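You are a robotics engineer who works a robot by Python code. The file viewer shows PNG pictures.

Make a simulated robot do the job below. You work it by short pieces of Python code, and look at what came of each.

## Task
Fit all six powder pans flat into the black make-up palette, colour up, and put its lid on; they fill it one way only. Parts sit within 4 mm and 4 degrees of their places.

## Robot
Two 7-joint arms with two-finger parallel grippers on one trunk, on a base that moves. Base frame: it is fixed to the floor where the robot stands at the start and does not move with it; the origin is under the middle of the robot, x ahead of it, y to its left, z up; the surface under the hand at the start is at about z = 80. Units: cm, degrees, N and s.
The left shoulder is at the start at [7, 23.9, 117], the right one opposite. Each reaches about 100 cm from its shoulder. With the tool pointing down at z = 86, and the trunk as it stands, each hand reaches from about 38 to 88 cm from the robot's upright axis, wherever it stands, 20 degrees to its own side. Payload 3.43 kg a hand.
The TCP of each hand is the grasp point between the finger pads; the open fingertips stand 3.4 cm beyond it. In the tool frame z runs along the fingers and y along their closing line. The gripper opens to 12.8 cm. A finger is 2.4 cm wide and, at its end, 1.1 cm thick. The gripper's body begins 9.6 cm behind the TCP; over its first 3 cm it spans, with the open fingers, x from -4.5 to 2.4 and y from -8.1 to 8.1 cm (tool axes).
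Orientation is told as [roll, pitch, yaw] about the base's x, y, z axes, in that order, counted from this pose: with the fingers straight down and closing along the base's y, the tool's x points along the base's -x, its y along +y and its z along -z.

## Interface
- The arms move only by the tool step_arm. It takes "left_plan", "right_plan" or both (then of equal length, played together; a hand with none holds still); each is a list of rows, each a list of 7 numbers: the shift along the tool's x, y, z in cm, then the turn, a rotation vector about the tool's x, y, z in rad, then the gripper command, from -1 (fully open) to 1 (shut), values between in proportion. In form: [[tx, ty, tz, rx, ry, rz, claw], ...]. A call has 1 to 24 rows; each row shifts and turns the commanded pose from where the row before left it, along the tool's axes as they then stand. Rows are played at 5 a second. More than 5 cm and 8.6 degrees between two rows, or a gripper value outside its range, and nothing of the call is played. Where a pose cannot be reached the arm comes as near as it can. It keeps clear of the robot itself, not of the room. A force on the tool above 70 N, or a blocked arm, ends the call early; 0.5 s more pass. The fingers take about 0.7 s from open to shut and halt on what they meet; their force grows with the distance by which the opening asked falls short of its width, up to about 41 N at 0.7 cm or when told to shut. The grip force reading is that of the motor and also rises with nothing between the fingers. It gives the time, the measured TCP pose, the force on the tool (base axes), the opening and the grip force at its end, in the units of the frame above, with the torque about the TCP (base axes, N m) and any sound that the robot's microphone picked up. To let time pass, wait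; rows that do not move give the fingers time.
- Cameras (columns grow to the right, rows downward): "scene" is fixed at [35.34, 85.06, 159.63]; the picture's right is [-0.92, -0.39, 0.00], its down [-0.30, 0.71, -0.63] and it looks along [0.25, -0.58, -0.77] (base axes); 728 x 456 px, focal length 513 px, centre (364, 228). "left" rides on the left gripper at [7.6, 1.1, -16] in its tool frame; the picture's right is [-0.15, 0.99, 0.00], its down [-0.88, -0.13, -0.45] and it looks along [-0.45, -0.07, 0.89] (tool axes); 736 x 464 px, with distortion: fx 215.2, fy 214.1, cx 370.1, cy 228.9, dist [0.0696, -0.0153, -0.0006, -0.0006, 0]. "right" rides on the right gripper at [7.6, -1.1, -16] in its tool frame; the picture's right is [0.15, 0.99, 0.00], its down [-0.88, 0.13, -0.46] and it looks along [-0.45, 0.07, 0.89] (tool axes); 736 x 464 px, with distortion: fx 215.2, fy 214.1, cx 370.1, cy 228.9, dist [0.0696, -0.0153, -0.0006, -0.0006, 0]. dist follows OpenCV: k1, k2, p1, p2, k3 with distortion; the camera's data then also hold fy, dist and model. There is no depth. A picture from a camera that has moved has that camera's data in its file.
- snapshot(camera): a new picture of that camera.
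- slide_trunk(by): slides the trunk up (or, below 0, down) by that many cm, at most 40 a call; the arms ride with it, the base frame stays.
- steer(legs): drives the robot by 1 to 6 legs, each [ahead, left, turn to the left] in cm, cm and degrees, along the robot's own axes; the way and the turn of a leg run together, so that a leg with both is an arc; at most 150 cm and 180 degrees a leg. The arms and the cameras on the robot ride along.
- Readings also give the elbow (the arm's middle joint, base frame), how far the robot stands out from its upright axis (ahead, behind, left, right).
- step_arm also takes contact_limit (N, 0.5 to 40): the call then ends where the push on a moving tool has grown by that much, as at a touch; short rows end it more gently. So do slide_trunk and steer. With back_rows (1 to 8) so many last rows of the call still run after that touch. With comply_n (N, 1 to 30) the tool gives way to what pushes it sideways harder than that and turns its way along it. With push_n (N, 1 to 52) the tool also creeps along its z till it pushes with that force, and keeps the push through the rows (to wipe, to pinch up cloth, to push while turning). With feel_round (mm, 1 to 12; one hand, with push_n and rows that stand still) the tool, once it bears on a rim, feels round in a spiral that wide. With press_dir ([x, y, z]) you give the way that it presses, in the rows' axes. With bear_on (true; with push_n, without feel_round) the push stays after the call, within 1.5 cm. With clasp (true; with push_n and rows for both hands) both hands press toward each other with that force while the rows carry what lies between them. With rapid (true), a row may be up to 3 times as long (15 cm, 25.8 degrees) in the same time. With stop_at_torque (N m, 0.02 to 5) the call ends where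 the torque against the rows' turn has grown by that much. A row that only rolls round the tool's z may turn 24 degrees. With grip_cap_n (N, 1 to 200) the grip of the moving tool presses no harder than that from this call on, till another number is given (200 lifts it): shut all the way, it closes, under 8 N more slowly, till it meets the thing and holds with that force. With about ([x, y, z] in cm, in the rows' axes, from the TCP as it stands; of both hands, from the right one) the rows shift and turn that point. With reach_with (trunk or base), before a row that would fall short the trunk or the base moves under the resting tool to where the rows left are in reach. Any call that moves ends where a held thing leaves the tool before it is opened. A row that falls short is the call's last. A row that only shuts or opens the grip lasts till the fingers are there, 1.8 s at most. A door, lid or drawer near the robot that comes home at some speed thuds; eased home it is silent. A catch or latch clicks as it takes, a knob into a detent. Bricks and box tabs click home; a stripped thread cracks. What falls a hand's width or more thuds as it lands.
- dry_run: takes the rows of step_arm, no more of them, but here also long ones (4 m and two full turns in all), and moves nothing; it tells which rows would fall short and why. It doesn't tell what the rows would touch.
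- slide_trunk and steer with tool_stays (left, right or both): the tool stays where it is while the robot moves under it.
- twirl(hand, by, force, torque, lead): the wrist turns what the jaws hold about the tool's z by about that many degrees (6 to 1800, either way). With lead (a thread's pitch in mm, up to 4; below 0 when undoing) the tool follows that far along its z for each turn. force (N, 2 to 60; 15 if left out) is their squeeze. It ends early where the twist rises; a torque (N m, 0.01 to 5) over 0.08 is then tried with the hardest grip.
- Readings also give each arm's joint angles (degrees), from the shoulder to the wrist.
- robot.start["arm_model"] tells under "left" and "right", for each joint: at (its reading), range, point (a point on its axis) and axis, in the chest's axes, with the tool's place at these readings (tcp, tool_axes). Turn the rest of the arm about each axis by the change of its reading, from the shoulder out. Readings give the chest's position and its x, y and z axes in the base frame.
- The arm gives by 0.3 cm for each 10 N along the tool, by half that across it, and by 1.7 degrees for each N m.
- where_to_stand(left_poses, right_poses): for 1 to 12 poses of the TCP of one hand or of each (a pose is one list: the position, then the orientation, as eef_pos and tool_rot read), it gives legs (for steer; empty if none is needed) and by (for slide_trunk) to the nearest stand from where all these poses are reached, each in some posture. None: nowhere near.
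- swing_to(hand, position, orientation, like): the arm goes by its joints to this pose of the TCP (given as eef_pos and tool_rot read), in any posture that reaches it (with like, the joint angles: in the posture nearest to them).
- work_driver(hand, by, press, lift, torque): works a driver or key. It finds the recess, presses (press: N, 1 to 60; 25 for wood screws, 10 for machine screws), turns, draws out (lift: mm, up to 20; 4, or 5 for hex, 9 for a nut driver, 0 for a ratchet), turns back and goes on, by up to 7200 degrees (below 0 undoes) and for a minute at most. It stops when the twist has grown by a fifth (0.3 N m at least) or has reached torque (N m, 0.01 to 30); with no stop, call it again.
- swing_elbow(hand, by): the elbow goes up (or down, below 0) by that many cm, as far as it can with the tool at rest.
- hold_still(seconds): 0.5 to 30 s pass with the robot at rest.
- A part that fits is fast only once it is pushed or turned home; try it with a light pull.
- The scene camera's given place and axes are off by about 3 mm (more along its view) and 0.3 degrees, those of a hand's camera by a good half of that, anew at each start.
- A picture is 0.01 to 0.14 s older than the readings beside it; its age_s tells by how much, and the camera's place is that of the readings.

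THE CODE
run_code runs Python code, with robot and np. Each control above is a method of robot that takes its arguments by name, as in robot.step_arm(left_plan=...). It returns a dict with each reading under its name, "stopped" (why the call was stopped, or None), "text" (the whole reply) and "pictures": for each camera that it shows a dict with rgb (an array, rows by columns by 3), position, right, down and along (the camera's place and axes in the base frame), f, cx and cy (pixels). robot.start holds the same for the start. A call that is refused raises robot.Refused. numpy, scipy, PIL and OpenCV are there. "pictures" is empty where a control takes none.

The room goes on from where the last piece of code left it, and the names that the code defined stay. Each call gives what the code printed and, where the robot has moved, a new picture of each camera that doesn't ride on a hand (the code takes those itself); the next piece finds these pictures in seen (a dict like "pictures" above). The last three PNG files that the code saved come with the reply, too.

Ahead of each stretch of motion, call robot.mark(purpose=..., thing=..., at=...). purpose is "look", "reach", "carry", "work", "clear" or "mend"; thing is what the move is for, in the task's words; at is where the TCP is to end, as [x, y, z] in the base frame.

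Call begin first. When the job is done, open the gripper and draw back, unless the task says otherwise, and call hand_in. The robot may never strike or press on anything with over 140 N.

Request:
begin()

```text
The code runs in /workdir/runs/start0.
clock: 0.0
left_eef_pos: [37.76, 49.31, 111.51]
left_tool_rot: [-0.1, 0.0, 0.0]
left_wrist_force: [0.3, 0.7, 0.8]
left_ft_torque: [0.01, -0.01, 0.0]
left_grip_width: 12.8
left_finger_force: 0.0
left_joint angles: [9.2, 105.7, 10.5, 122.2, 113.8, -97.8, 34.0]
left_elbow: [8.13, 65.17, 129.42]
right_eef_pos: [69.9, 3.65, 106.34]
right_tool_rot: [-0.1, 0.1, 0.0]
right_wrist_force: [0.1, 0.1, 0.1]
right_ft_torque: [-0.02, 0.0, -0.01]
right_grip_width: 12.81
right_finger_force: 0.0
right_joint angles: [98.5, 3.3, -82.6, 61.2, -86.4, 100.8, -121.2]
right_elbow: [49.38, -23.1, 123.53]
trunk travel left (down, up): [-65.0, 29.0]
robot x, y, heading: [0.03, -0.15, 0.1]
stands out: [75.1, 29.9, 73.6, 30.7]
chest position: [0.46, 0.3, 116.99]
chest axes: [[1.0, 0.0, -0.0035], [0.0, 1.0, -0.0021], [0.0035, 0.0021, 1.0]]
at 0 s; pictures: scene
```

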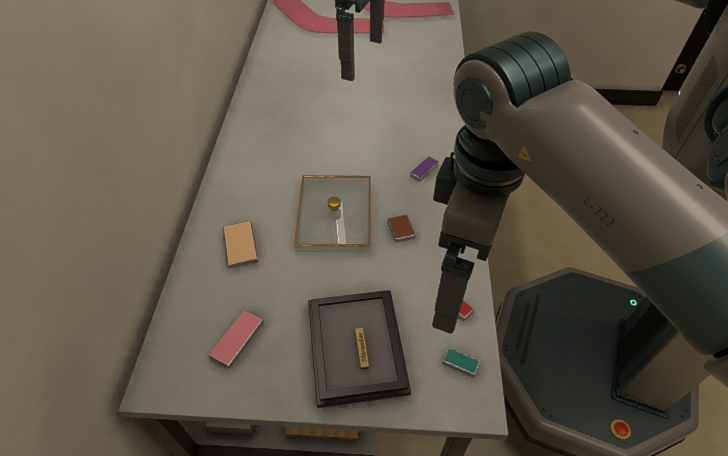

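```python
from PIL import Image
import cv2
print(robot.start.keys())
print(robot.start['text'])
P={}
for c in ['scene','left','right']:
    r=robot.snapshot(camera=c)
    P[c]=r['pictures'][c]
    print({k:v for k,v in P[c].items() if k!='rgb'})
Image.fromarray(P['scene']['rgb']).crop((170,130,530,440)).resize((1440,1240),Image.LANCZOS).save('s.png')
Image.fromarray(P['left']['rgb']).resize((1472,928),Image.LANCZOS).save('l.png')
Image.fromarray(P['right']['rgb']).resize((1472,928),Image.LANCZOS).save('r.png')
print(robot.start['arm_model'])
```

```text
dict_keys(['stopped', 'text', 'clock', 'left_eef_pos', 'left_tool_rot', 'left_wrist_force', 'left_ft_torque', 'left_grip_width', 'left_finger_force', 'left_joint angles', 'left_elbow', 'right_eef_pos', 'right_tool_rot', 'right_wrist_force', 'right_ft_torque', 'right_grip_width', 'right_finger_force', 'right_joint angles', 'right_elbow', 'trunk travel left (down, up)', 'robot x, y, heading', 'stands out', 'chest position', 'chest axes', 'pictures', 'arm_model'])
clock: 0.0
left_eef_pos: [37.76, 49.31, 111.51]
left_tool_rot: [-0.1, 0.0, 0.0]
left_wrist_force: [0.3, 0.7, 0.8]
left_ft_torque: [0.01, -0.01, 0.0]
left_grip_width: 12.8
left_finger_force: 0.0
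left_joint angles: [9.2, 105.7, 10.5, 122.2, 113.8, -97.8, 34.0]
left_elbow: [8.13, 65.17, 129.42]
right_eef_pos: [69.9, 3.65, 106.34]
right_tool_rot: [-0.1, 0.1, 0.0]
right_wrist_force: [0.1, 0.1, 0.1]
right_ft_torque: [-0.02, 0.0, -0.01]
right_grip_width: 12.81
right_finger_force: 0.0
right_joint angles: [98.5, 3.3, -82.6, 61.2, -86.4, 100.8, -121.2]
right_elbow: [49.38, -23.1, 123.53]
trunk travel left (down, up): [-65.0, 29.0]
robot x, y, heading: [0.03, -0.15, 0.1]
stands out: [75.1, 29.9, 73.6, 30.7]
chest position: [0.46, 0.3, 116.99]
chest axes: [[1.0, 0.0, -0.0035], [0.0, 1.0, -0.0021], [0.0035, 0.0021, 1.0]]
{'position': array([ 35.34,  85.06, 159.63]), 'right': array([-0.9214, -0.3886,  0.    ]), 'down': array([-0.3003,  0.7119, -0.6349]), 'along': array([ 0.2467, -0.5849, -0.7726]), 'f': 512.7, 'cx': 364.0, 'cy': 228.0, 'age_s': 0.128}
{'position': array([ 30.21,  50.35, 127.55]), 'right': array([1.481e-01, 9.890e-01, 1.000e-04]), 'down': array([ 0.8807, -0.1319,  0.4549]), 'along': array([ 0.4498, -0.0672, -0.8905]), 'f': 215.2, 'cx': 370.1, 'cy': 228.9, 'fy': 214.1, 'dist': array([ 0.0696, -0.0153, -0.0006, -0.0006,  0.    ]), 'model': 'radial', 'age_s': 0.128}
{'position': array([ 62.3 ,   2.47, 122.36]), 'right': array([-0.1463,  0.9892, -0.0019]), 'down': array([0.8808, 0.1311, 0.4548]), 'along': array([ 0.4502,  0.0647, -0.8905]), 'f': 215.2, 'cx': 370.1, 'cy': 228.9, 'fy': 214.1, 'dist': array([ 0.0696, -0.0153, -0.0006, -0.0006,  0.    ]), 'model': 'radial', 'age_s': 0.108}
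{'left': {'at': [9.22, 105.65, 10.48, 122.21, 113.77, -97.82, 34.05], 'range': [[-66.0, 170.0], [-23.0, 147.0], [-147.0, 147.0], [2.0, 144.0], [-164.0, 164.0], [-115.0, 115.0], [-172.0, 172.0]], 'point': [[6.59, 16.08, 0.09], [6.59, 23.69, 0.11], [6.02, 36.06, 3.56], [7.77, 64.76, 12.69], [18.11, 61.35, 15.51], [36.88, 48.64, 18.7], [36.92, 48.66, 13.2]], 'axis': [[0.0, -1.0, -0.0021], [0.9865, -0.0003, 0.1637], [0.0442, -0.9624, -0.2682], [0.3345, 0.2672, -0.9037], [-0.82, 0.5551, -0.1394], [-0.5599, -0.8285, -0.0062], [-0.0062, -0.0032, 1.0]], 'slides': [False, False, False, False, False, False, False], 'tcp': [37.03, 48.72, -4.9], 'tool_axes': [[-1.0, 0.0, -0.0062], [0.0, 1.0, 0.0032], [0.0062, 0.0032, -1.0]]}, 'right': {'at': [98.49, 3.3, -82.64, 61.16, -86.36, 100.81, -121.22], 'range': [[-66.0, 170.0], [-23.0, 147.0], [-147.0, 147.0], [2.0, 144.0], [-164.0, 164.0], [-115.0, 115.0], [-172.0, 172.0]], 'point': [[6.59, -16.58, 0.02], [6.59, -24.19, 0.01], [19.27, -24.94, 1.95], [48.98, -23.44, 6.91], [57.23, -16.13, 9.21], [68.86, 3.08, 13.63], [68.9, 3.09, 8.13]], 'axis': [[0.0, -1.0, -0.0021], [0.1511, 0.0021, -0.9885], [0.9869, -0.0579, 0.1507], [-0.1572, -0.13, 0.979], [0.5085, 0.8391, 0.193], [-0.8549, 0.5189, -0.0035], [0.0059, 0.003, -1.0]], 'slides': [False, False, False, False, False, False, False], 'tcp': [69.0, 3.15, -9.97], 'tool_axes': [[-1.0, 0.0006, -0.0059], [0.0006, 1.0, 0.003], [0.0059, 0.003, -1.0]]}}
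at 0 s; pictures: s.png, l.png, r.png
```

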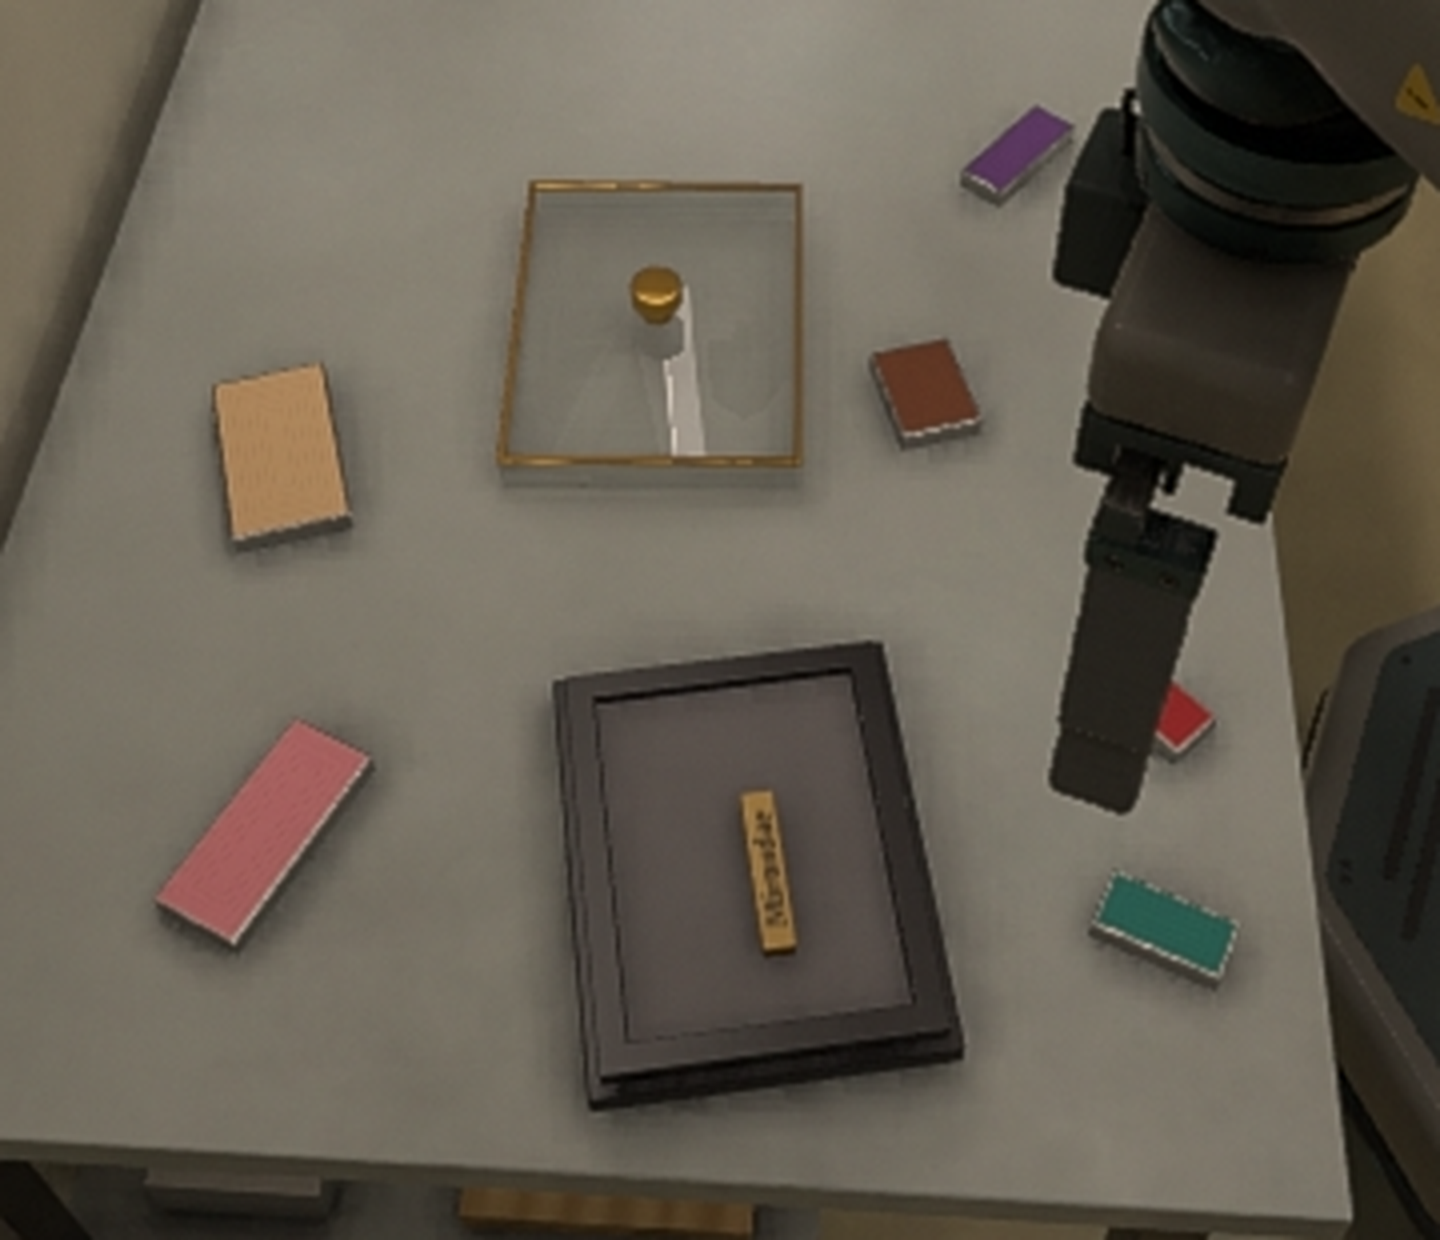

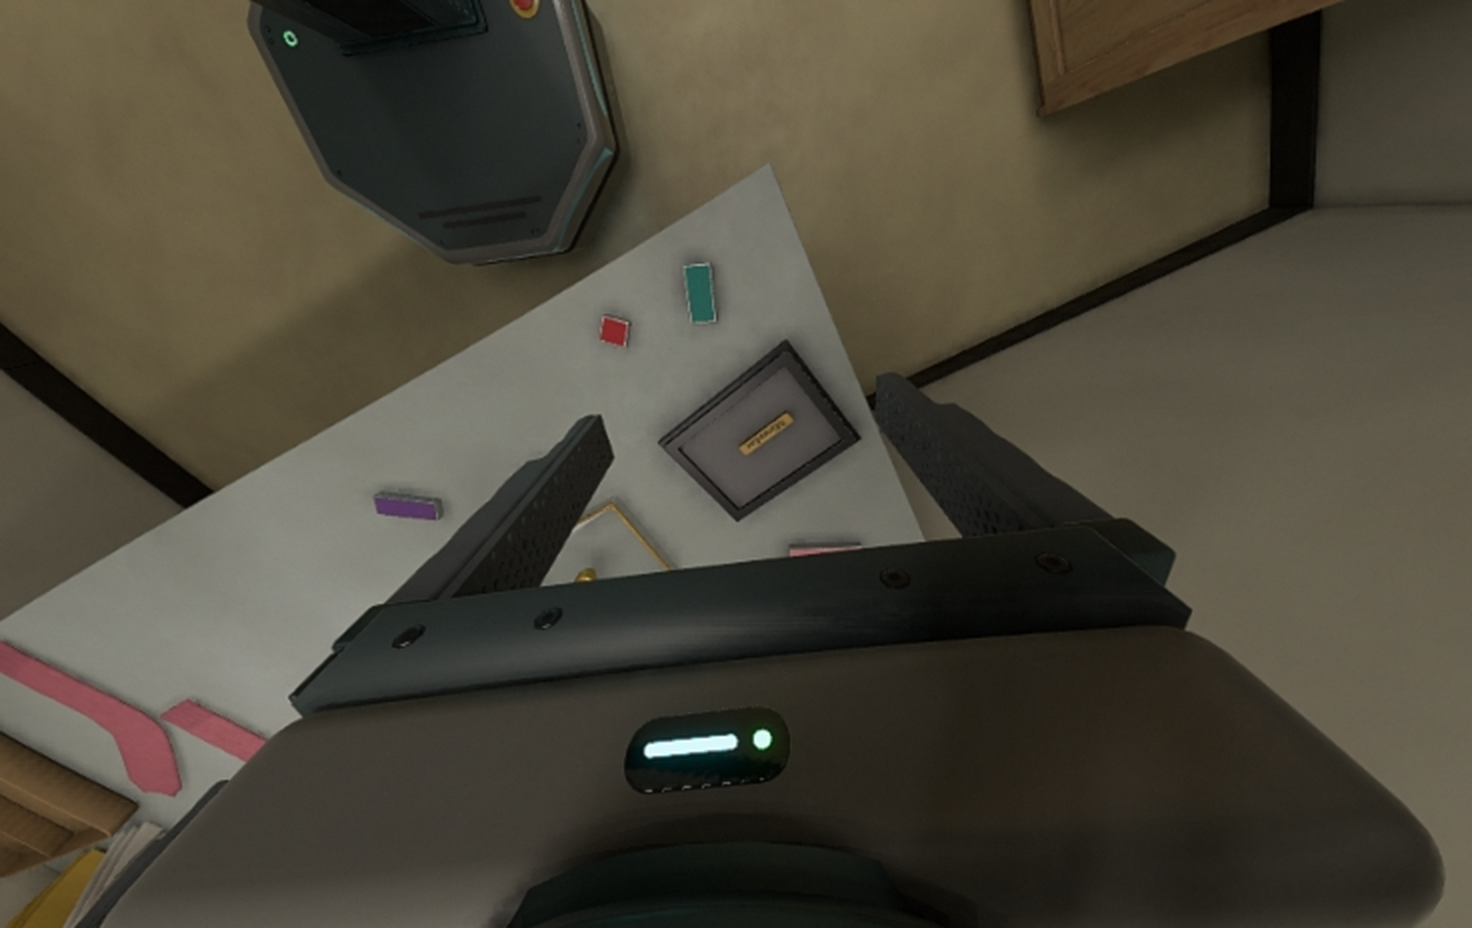

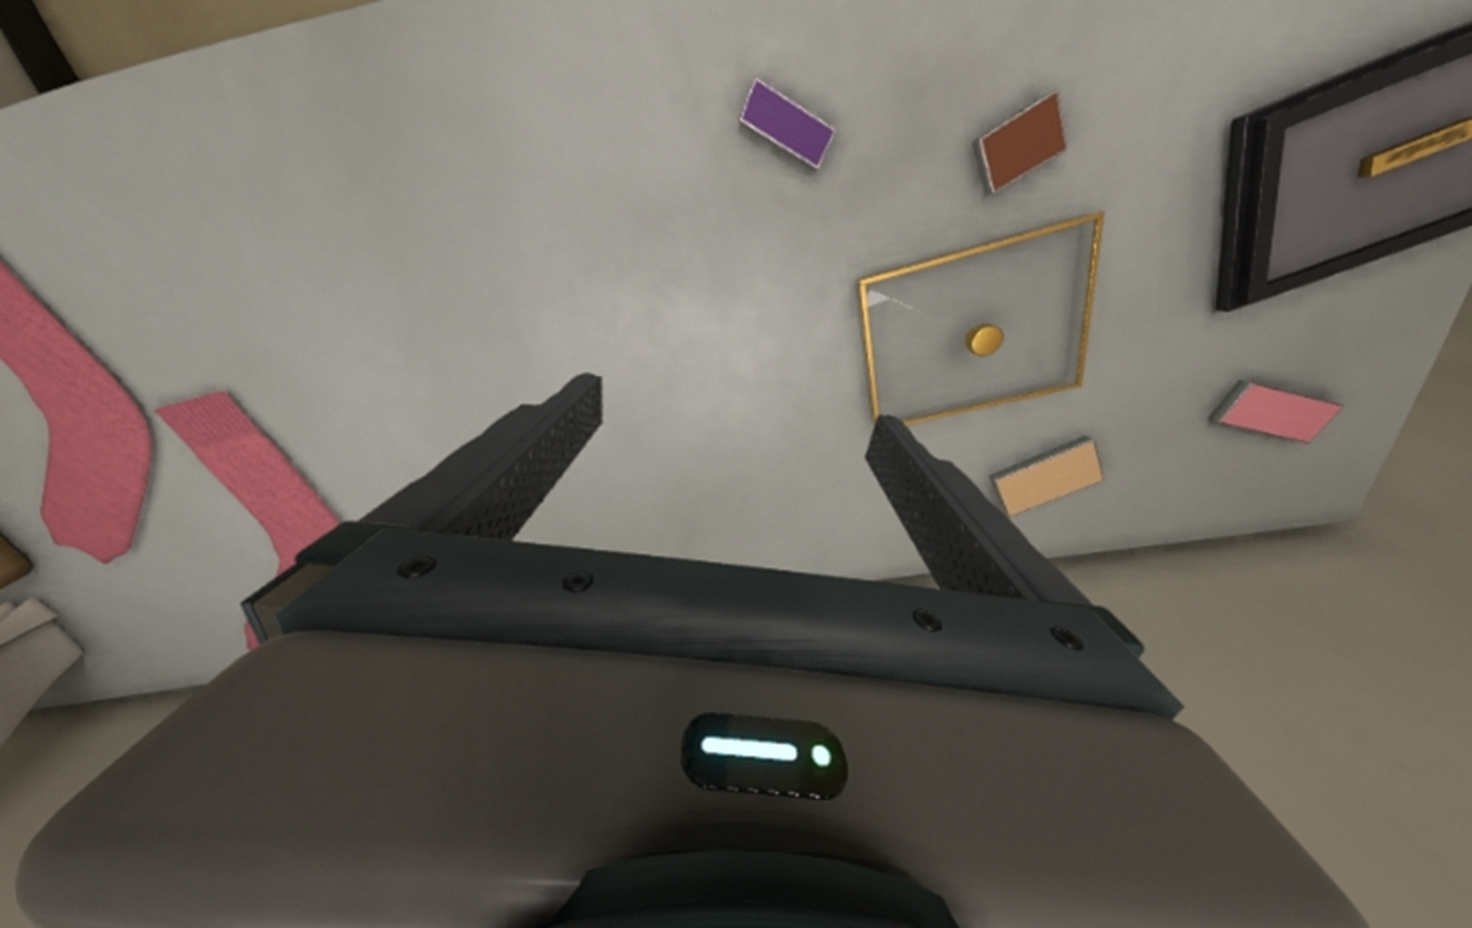

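```python
def ray(p,uv):
    uv=np.asarray(uv,float).reshape(-1,2)
    if 'dist' in p:
        K=np.array([[p['f'],0,p['cx']],[0,p['fy'],p['cy']],[0,0,1]])
        n=cv2.undistortPointsIter(uv.reshape(-1,1,2),K,np.array(p['dist']),None,None,(cv2.TERM_CRITERIA_COUNT|cv2.TERM_CRITERIA_EPS,100,1e-9)).reshape(-1,2)
    else:
        n=(uv-[p['cx'],p['cy']])/p['f']
    return n[:,:1]*p['right']+n[:,1:]*p['down']+p['along']
def bp(p,uv,z):
    d=ray(p,uv); t=(z-p['position'][2])/d[:,2]
    return p['position']+d*t[:,None]
def proj(p,X):
    X=np.asarray(X,float).reshape(-1,3)-p['position']
    x=X@p['right'];y=X@p['down'];z=X@p['along']
    x=x/z;y=y/z
    if 'dist' in p:
        k1,k2,p1,p2,k3=p['dist'];r2=x*x+y*y
        s=1+k1*r2+k2*r2**2+k3*r2**3
        x,y=x*s+2*p1*x*y+p2*(r2+2*x*x),y*s+p1*(r2+2*y*y)+2*p2*x*y
        return np.c_[x*p['f']+p['cx'],y*p['fy']+p['cy']]
    return np.c_[x*p['f']+p['cx'],y*p['f']+p['cy']]
def tri(obs):
    A=np.zeros((3,3));b=np.zeros(3);L=[]
    for p,uv in obs:
        d=ray(p,uv)[0];d/=np.linalg.norm(d);M=np.eye(3)-np.outer(d,d);A+=M;b+=M@p['position'];L.append((M,p['position']))
    X=np.linalg.solve(A,b)
    return X,[round(float(np.linalg.norm(M@(X-o))),2) for M,o in L]
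def avg(c,n=8):
    ps=[robot.snapshot(camera=c)['pictures'][c] for i in range(n)]
    p=dict(ps[-1]);p['rgb']=np.mean([q['rgb'].astype(np.float32) for q in ps],0)
    return p
def ortho(p,z,x0,x1,y0,y1,s=30,gain=1.0,gamma=1.0,grid=5):
    # picture: up = +x, left = +y
    xs=np.arange(x1,x0,-1/s);ys=np.arange(y1,y0,-1/s)
    Y,X=np.meshgrid(ys,xs)
    uv=proj(p,np.c_[X.ravel(),Y.ravel(),np.full(X.size,z)]).reshape(X.shape+(2,)).astype(np.float32)
    im=cv2.remap(p['rgb'].astype(np.float32),uv[...,0],uv[...,1],cv2.INTER_CUBIC)
    im=(255*np.clip(im*gain/255,0,1)**gamma).astype(np.uint8).copy()
    if grid:
        for x in np.arange(np.ceil(x0/grid)*grid,x1,grid):
            for y in np.arange(np.ceil(y0/grid)*grid,y1,grid):
                cv2.drawMarker(im,(int(round((y1-y)*s)),int(round((x1-x)*s))),(0,255,255),cv2.MARKER_CROSS,7,1)
            cv2.putText(im,'%g'%x,(2,int((x1-x)*s)),0,0.5,(255,255,0),1)
        for y in np.arange(np.ceil(y0/grid)*grid,y1,grid):
            cv2.putText(im,'%g'%y,(int((y1-y)*s),14),0,0.5,(255,255,0),1)
    return im
def save(im,n): Image.fromarray(np.clip(im,0,255).astype(np.uint8)).save(n)
def crop(p,u0,v0,u1,v1,s,gain=1.0,gamma=1.0):
    im=cv2.resize(p['rgb'][v0:v1,u0:u1].astype(np.float32),None,fx=s,fy=s,interpolation=cv2.INTER_CUBIC)
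    return (255*np.clip(im*gain/255,0,1)**gamma).astype(np.uint8).copy()
A0={c:avg(c) for c in ['scene','left','right']}
print(robot.snapshot(camera='scene')['text'])
for c in A0: save(ortho(A0[c],81,25,85,10,70,s=20,gain=1.3,gamma=0.8),c+'.png')
```

```text
taken
at 0 s; pictures: scene.png, left.png, right.png
```

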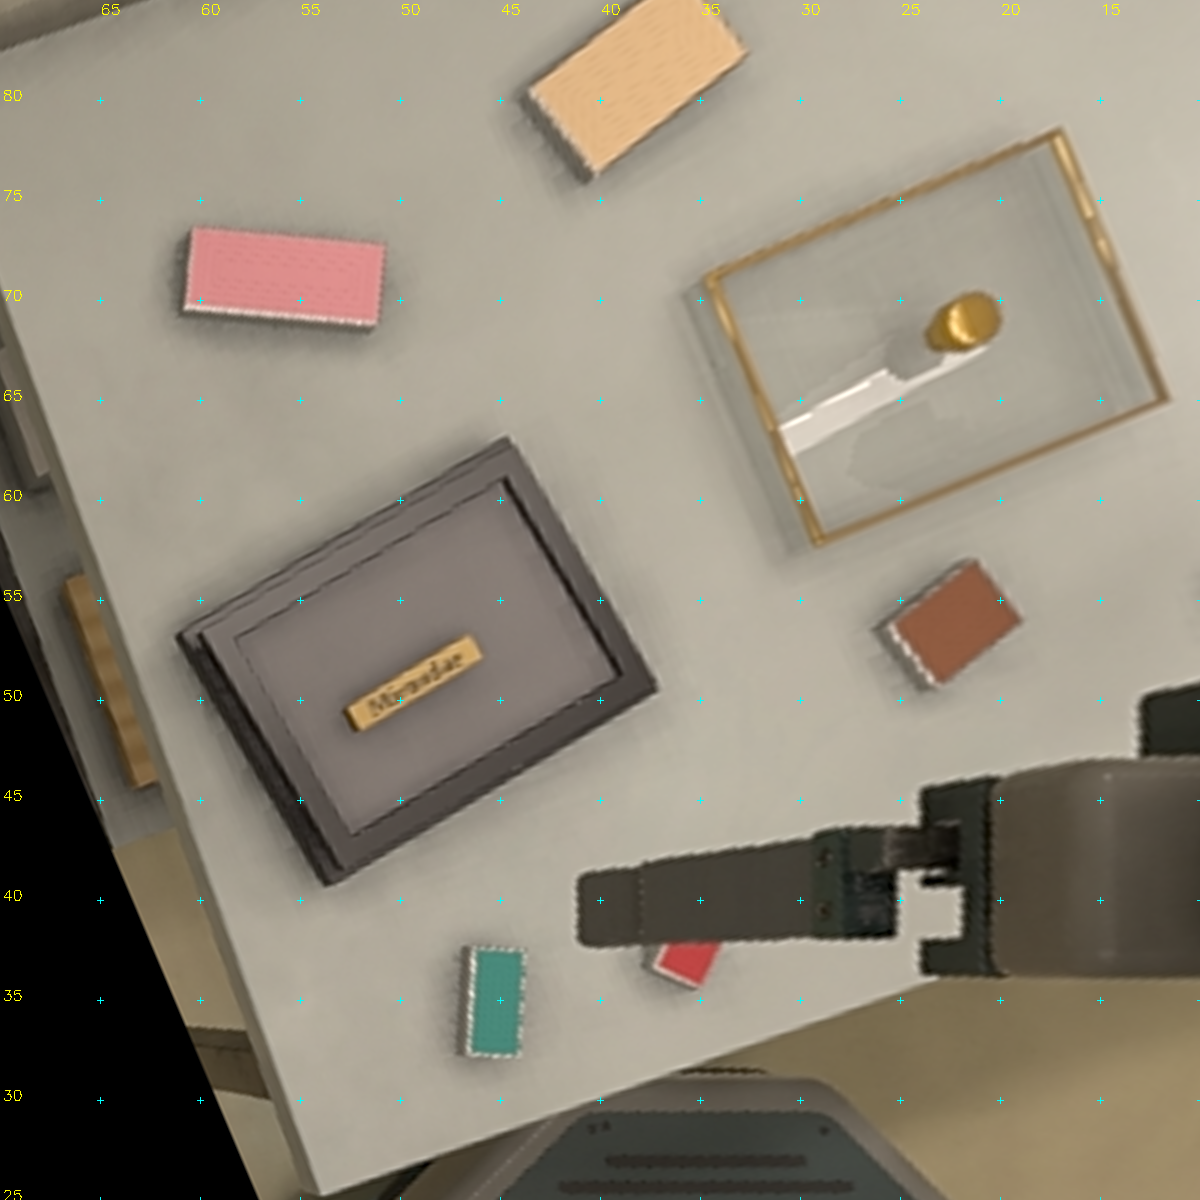

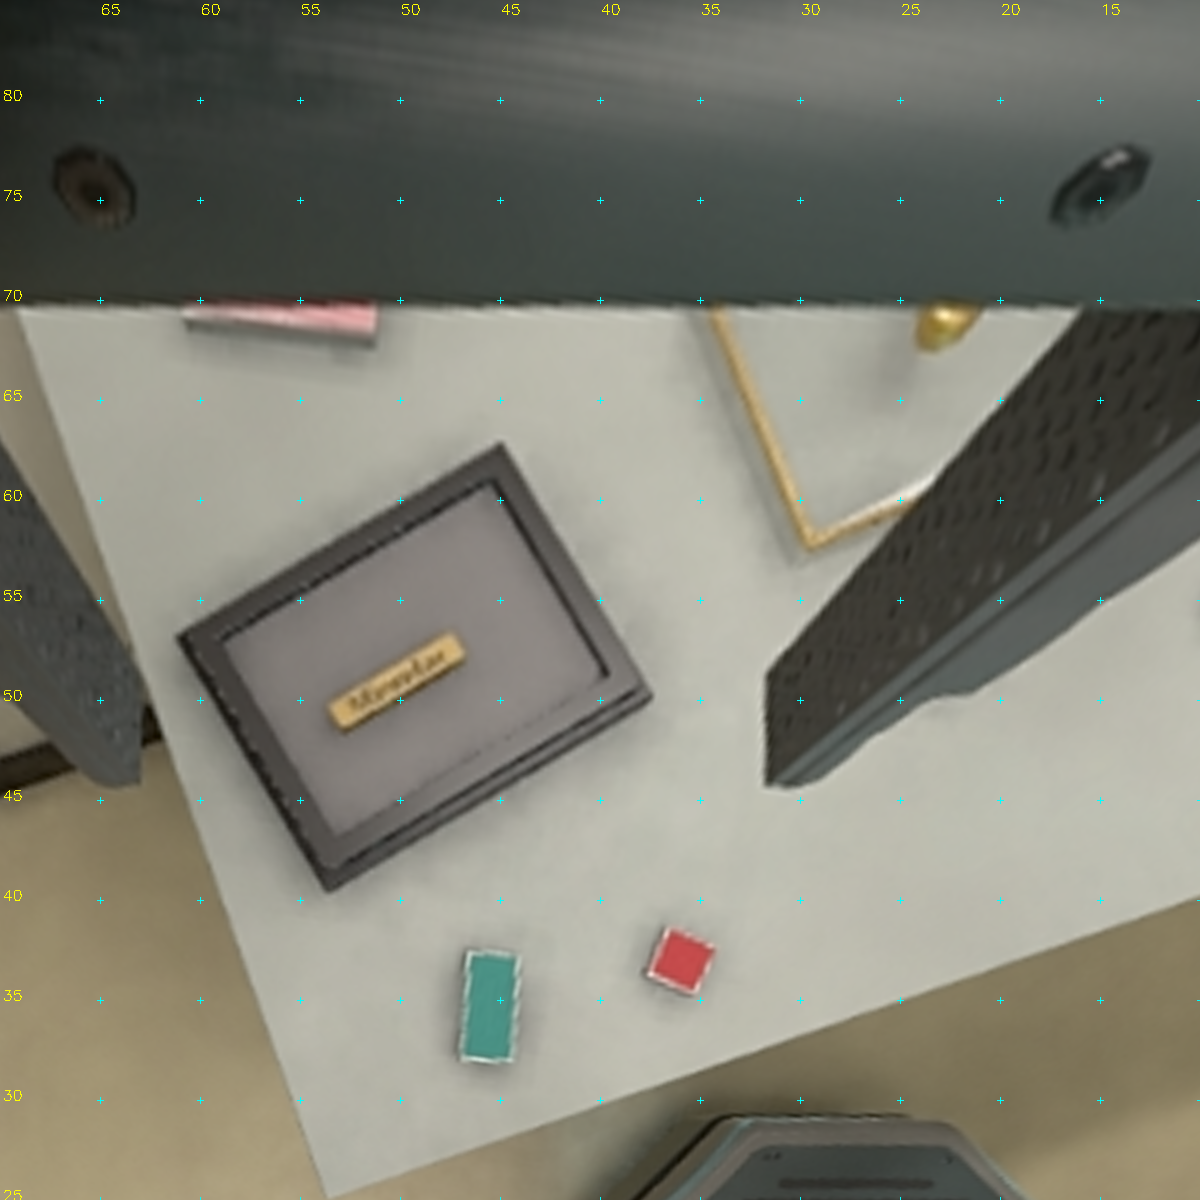

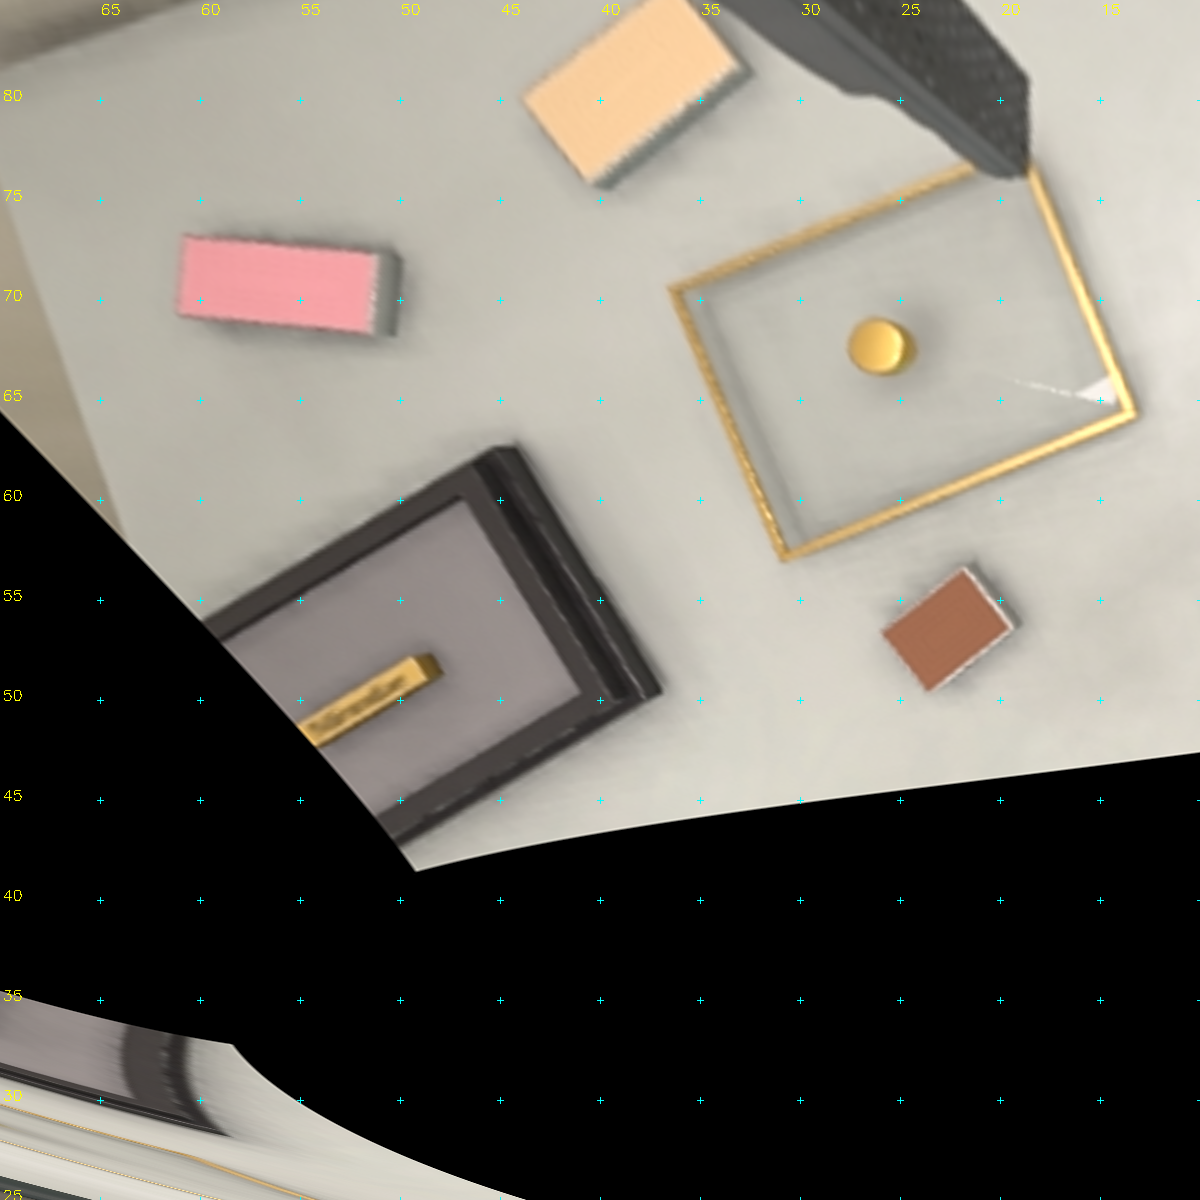

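```python
save(crop(A0['scene'],295,280,425,415,9,gain=2.2,gamma=0.8),'scene.png')
save(crop(A0['left'],320,160,440,270,10,gain=2.2,gamma=0.8),'left.png')
save(crop(A0['right'],596,0,736,170,8,gain=2.0,gamma=0.8),'right.png')
```

```text
at 0 s; pictures: scene.png, left.png, right.png
```

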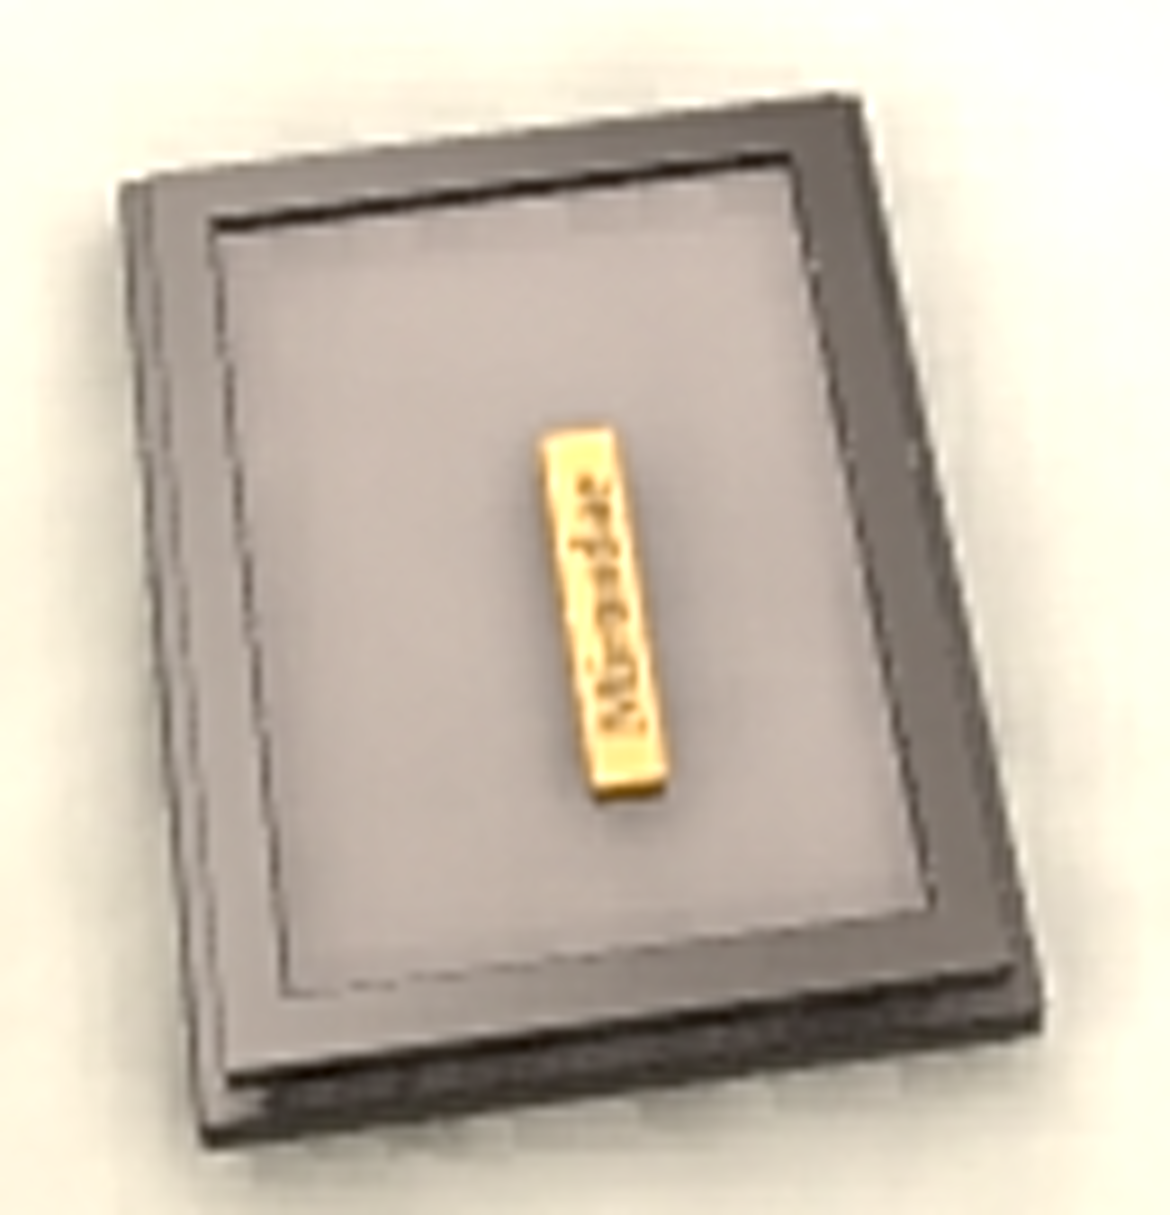

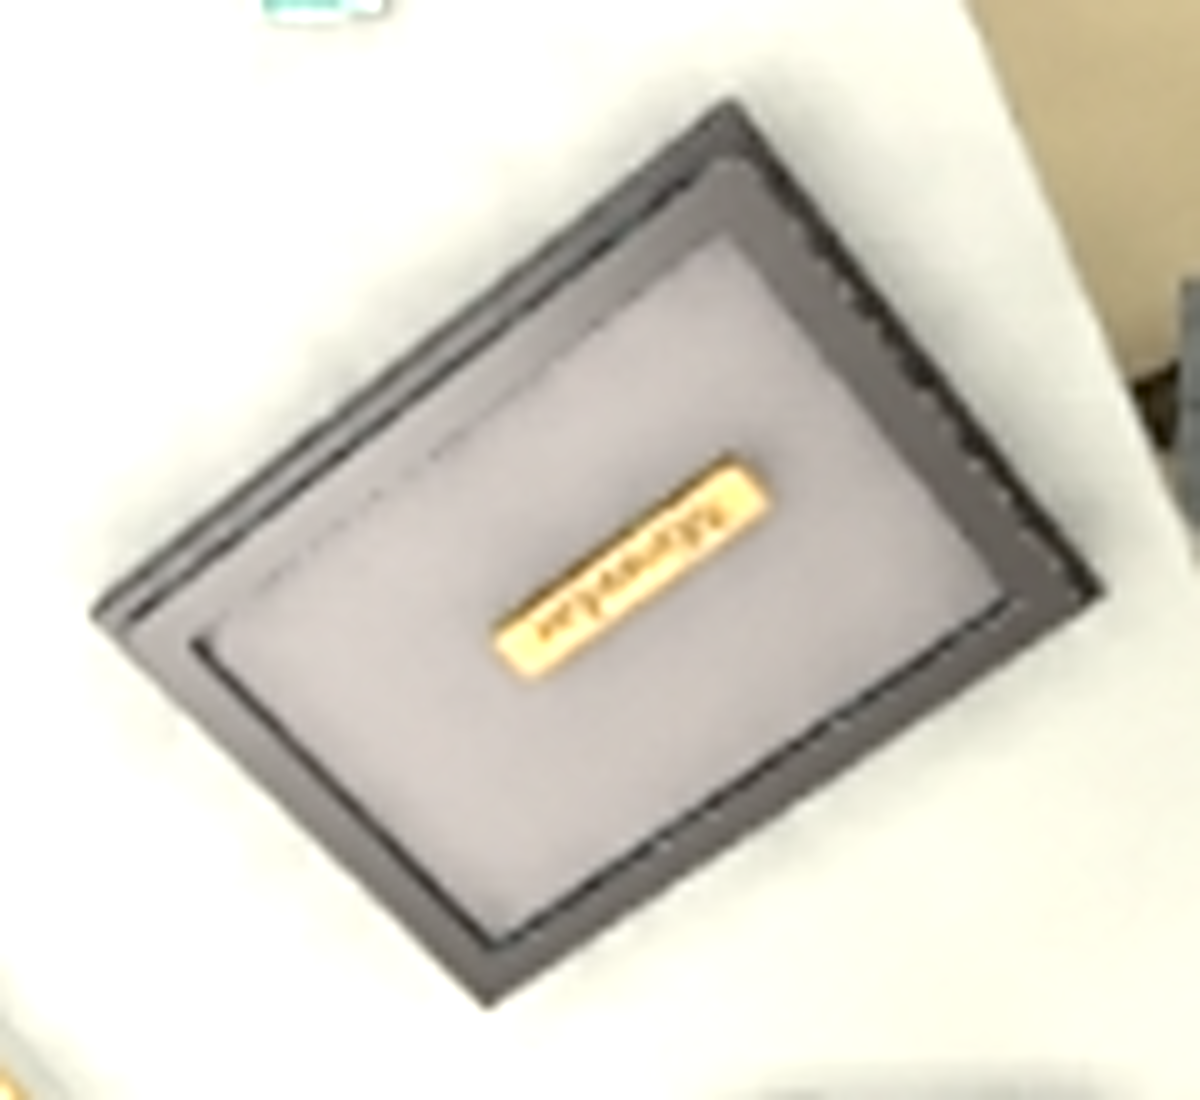

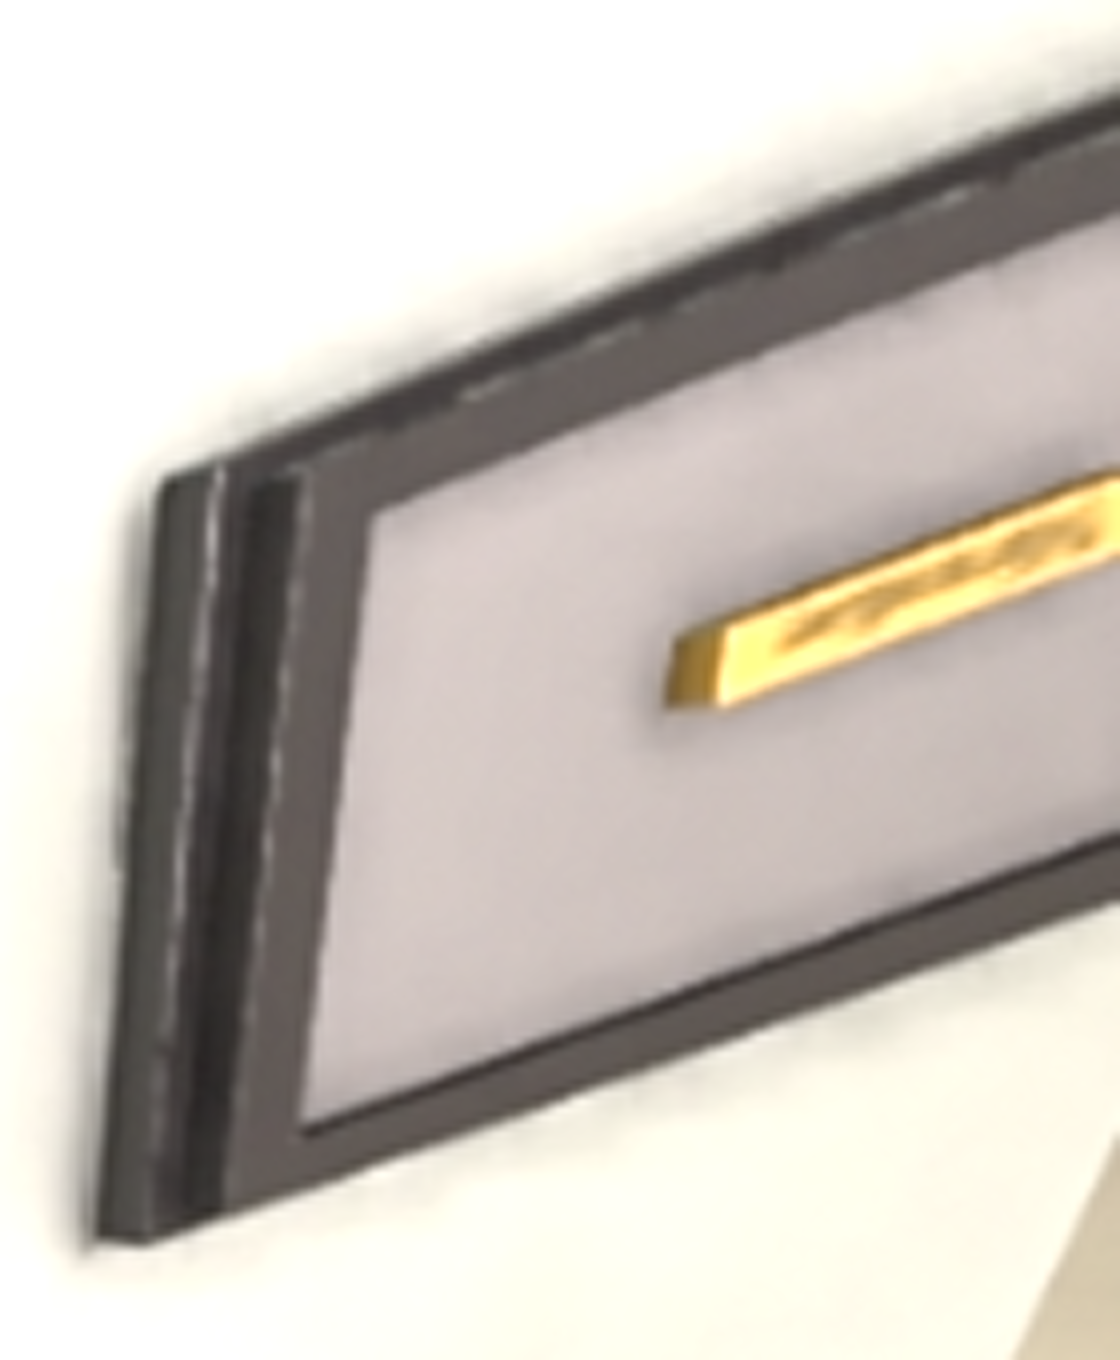

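```python
def U(c,u0,v0,s): return lambda a,b:(A0[c],(u0+(a+0.5)/s-0.5,v0+(b+0.5)/s-0.5))
S=U('scene',295,280,9);L=U('left',320,160,10);R=U('right',596,0,8)
pts={'A':[S(212,217),L(492,955),R(300,1140)],'B':[S(790,153),L(190,640),R(373,515)],'C':[S(935,908),L(725,232)],'D':[S(285,997),L(1020,600)],
'A1':[S(150,175),L(487,1010),R(222,1213)],'B1':[S(830,92),L(125,630),R(303,470)],'C1':[S(1015,962),L(732,155)],
'a':[S(540,432),L(528,685),R(718,708)],'b':[S(613,424),L(490,643),R(725,622)],'c':[S(668,780),L(738,458)],'d':[S(590,790),L(773,500)],
'A2':[S(120,185),R(145,1245)],'B2':[S(860,97),R(218,467)],'Afl':[S(216,238),L(497,933)],'Bfl':[S(790,170),L(213,640)]}
for k,v in pts.items():
    X,e=tri(v);print(k,X.round(2),e)
def tile(items,s,gain=1.3):
    ims=[]
    for c,u,v in items:
        im=crop(A0[c],u,v,u+60,v+60,s,gain=gain)
        cv2.putText(im,'%s %d %d'%(c,u,v),(5,20),0,0.6,(0,0,255),2);ims.append(im)
    while len(ims)%3: ims.append(np.zeros_like(ims[0]))
    return np.vstack([np.hstack(ims[i:i+3]) for i in range(0,len(ims),3)])
save(tile([('scene',395,138),('scene',371,198),('scene',210,213),('scene',206,307),('scene',432,332),('scene',435,280)],8),'scene.png')
save(tile([('right',364,32),('right',481,41),('right',494,208)],8),'right.png')
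save(tile([('left',174,222),('left',277,135),('left',320,116)],8),'left.png')
```

```text
A [60.47 45.48 82.44] [0.24, 0.17, 0.08]
B [50.78 39.77 82.3 ] [0.23, 0.2, 0.04]
C [42.88 53.11 82.59] [0.12, 0.12]
D [52.57 58.92 82.39] [0.2, 0.2]
A1 [62.03 45.06 82.39] [0.22, 0.09, 0.16]
B1 [50.42 38.22 82.25] [0.4, 0.32, 0.13]
C1 [41.3  53.43 82.49] [0.1, 0.1]
a [52.76 47.45 82.83] [0.19, 0.12, 0.1]
b [51.57 46.72 82.73] [0.21, 0.11, 0.15]
c [47.97 52.85 82.74] [0.18, 0.18]
d [49.17 53.52 82.62] [0.21, 0.21]
A2 [62.84 44.93 81.46] [0.18, 0.18]
B2 [50.29 37.38 81.47] [0.07, 0.07]
Afl [60.56 45.48 81.42] [0.26, 0.26]
Bfl [50.62 40.41 82.77] [0.17, 0.17]
at 0 s; pictures: scene.png, right.png, left.png
```

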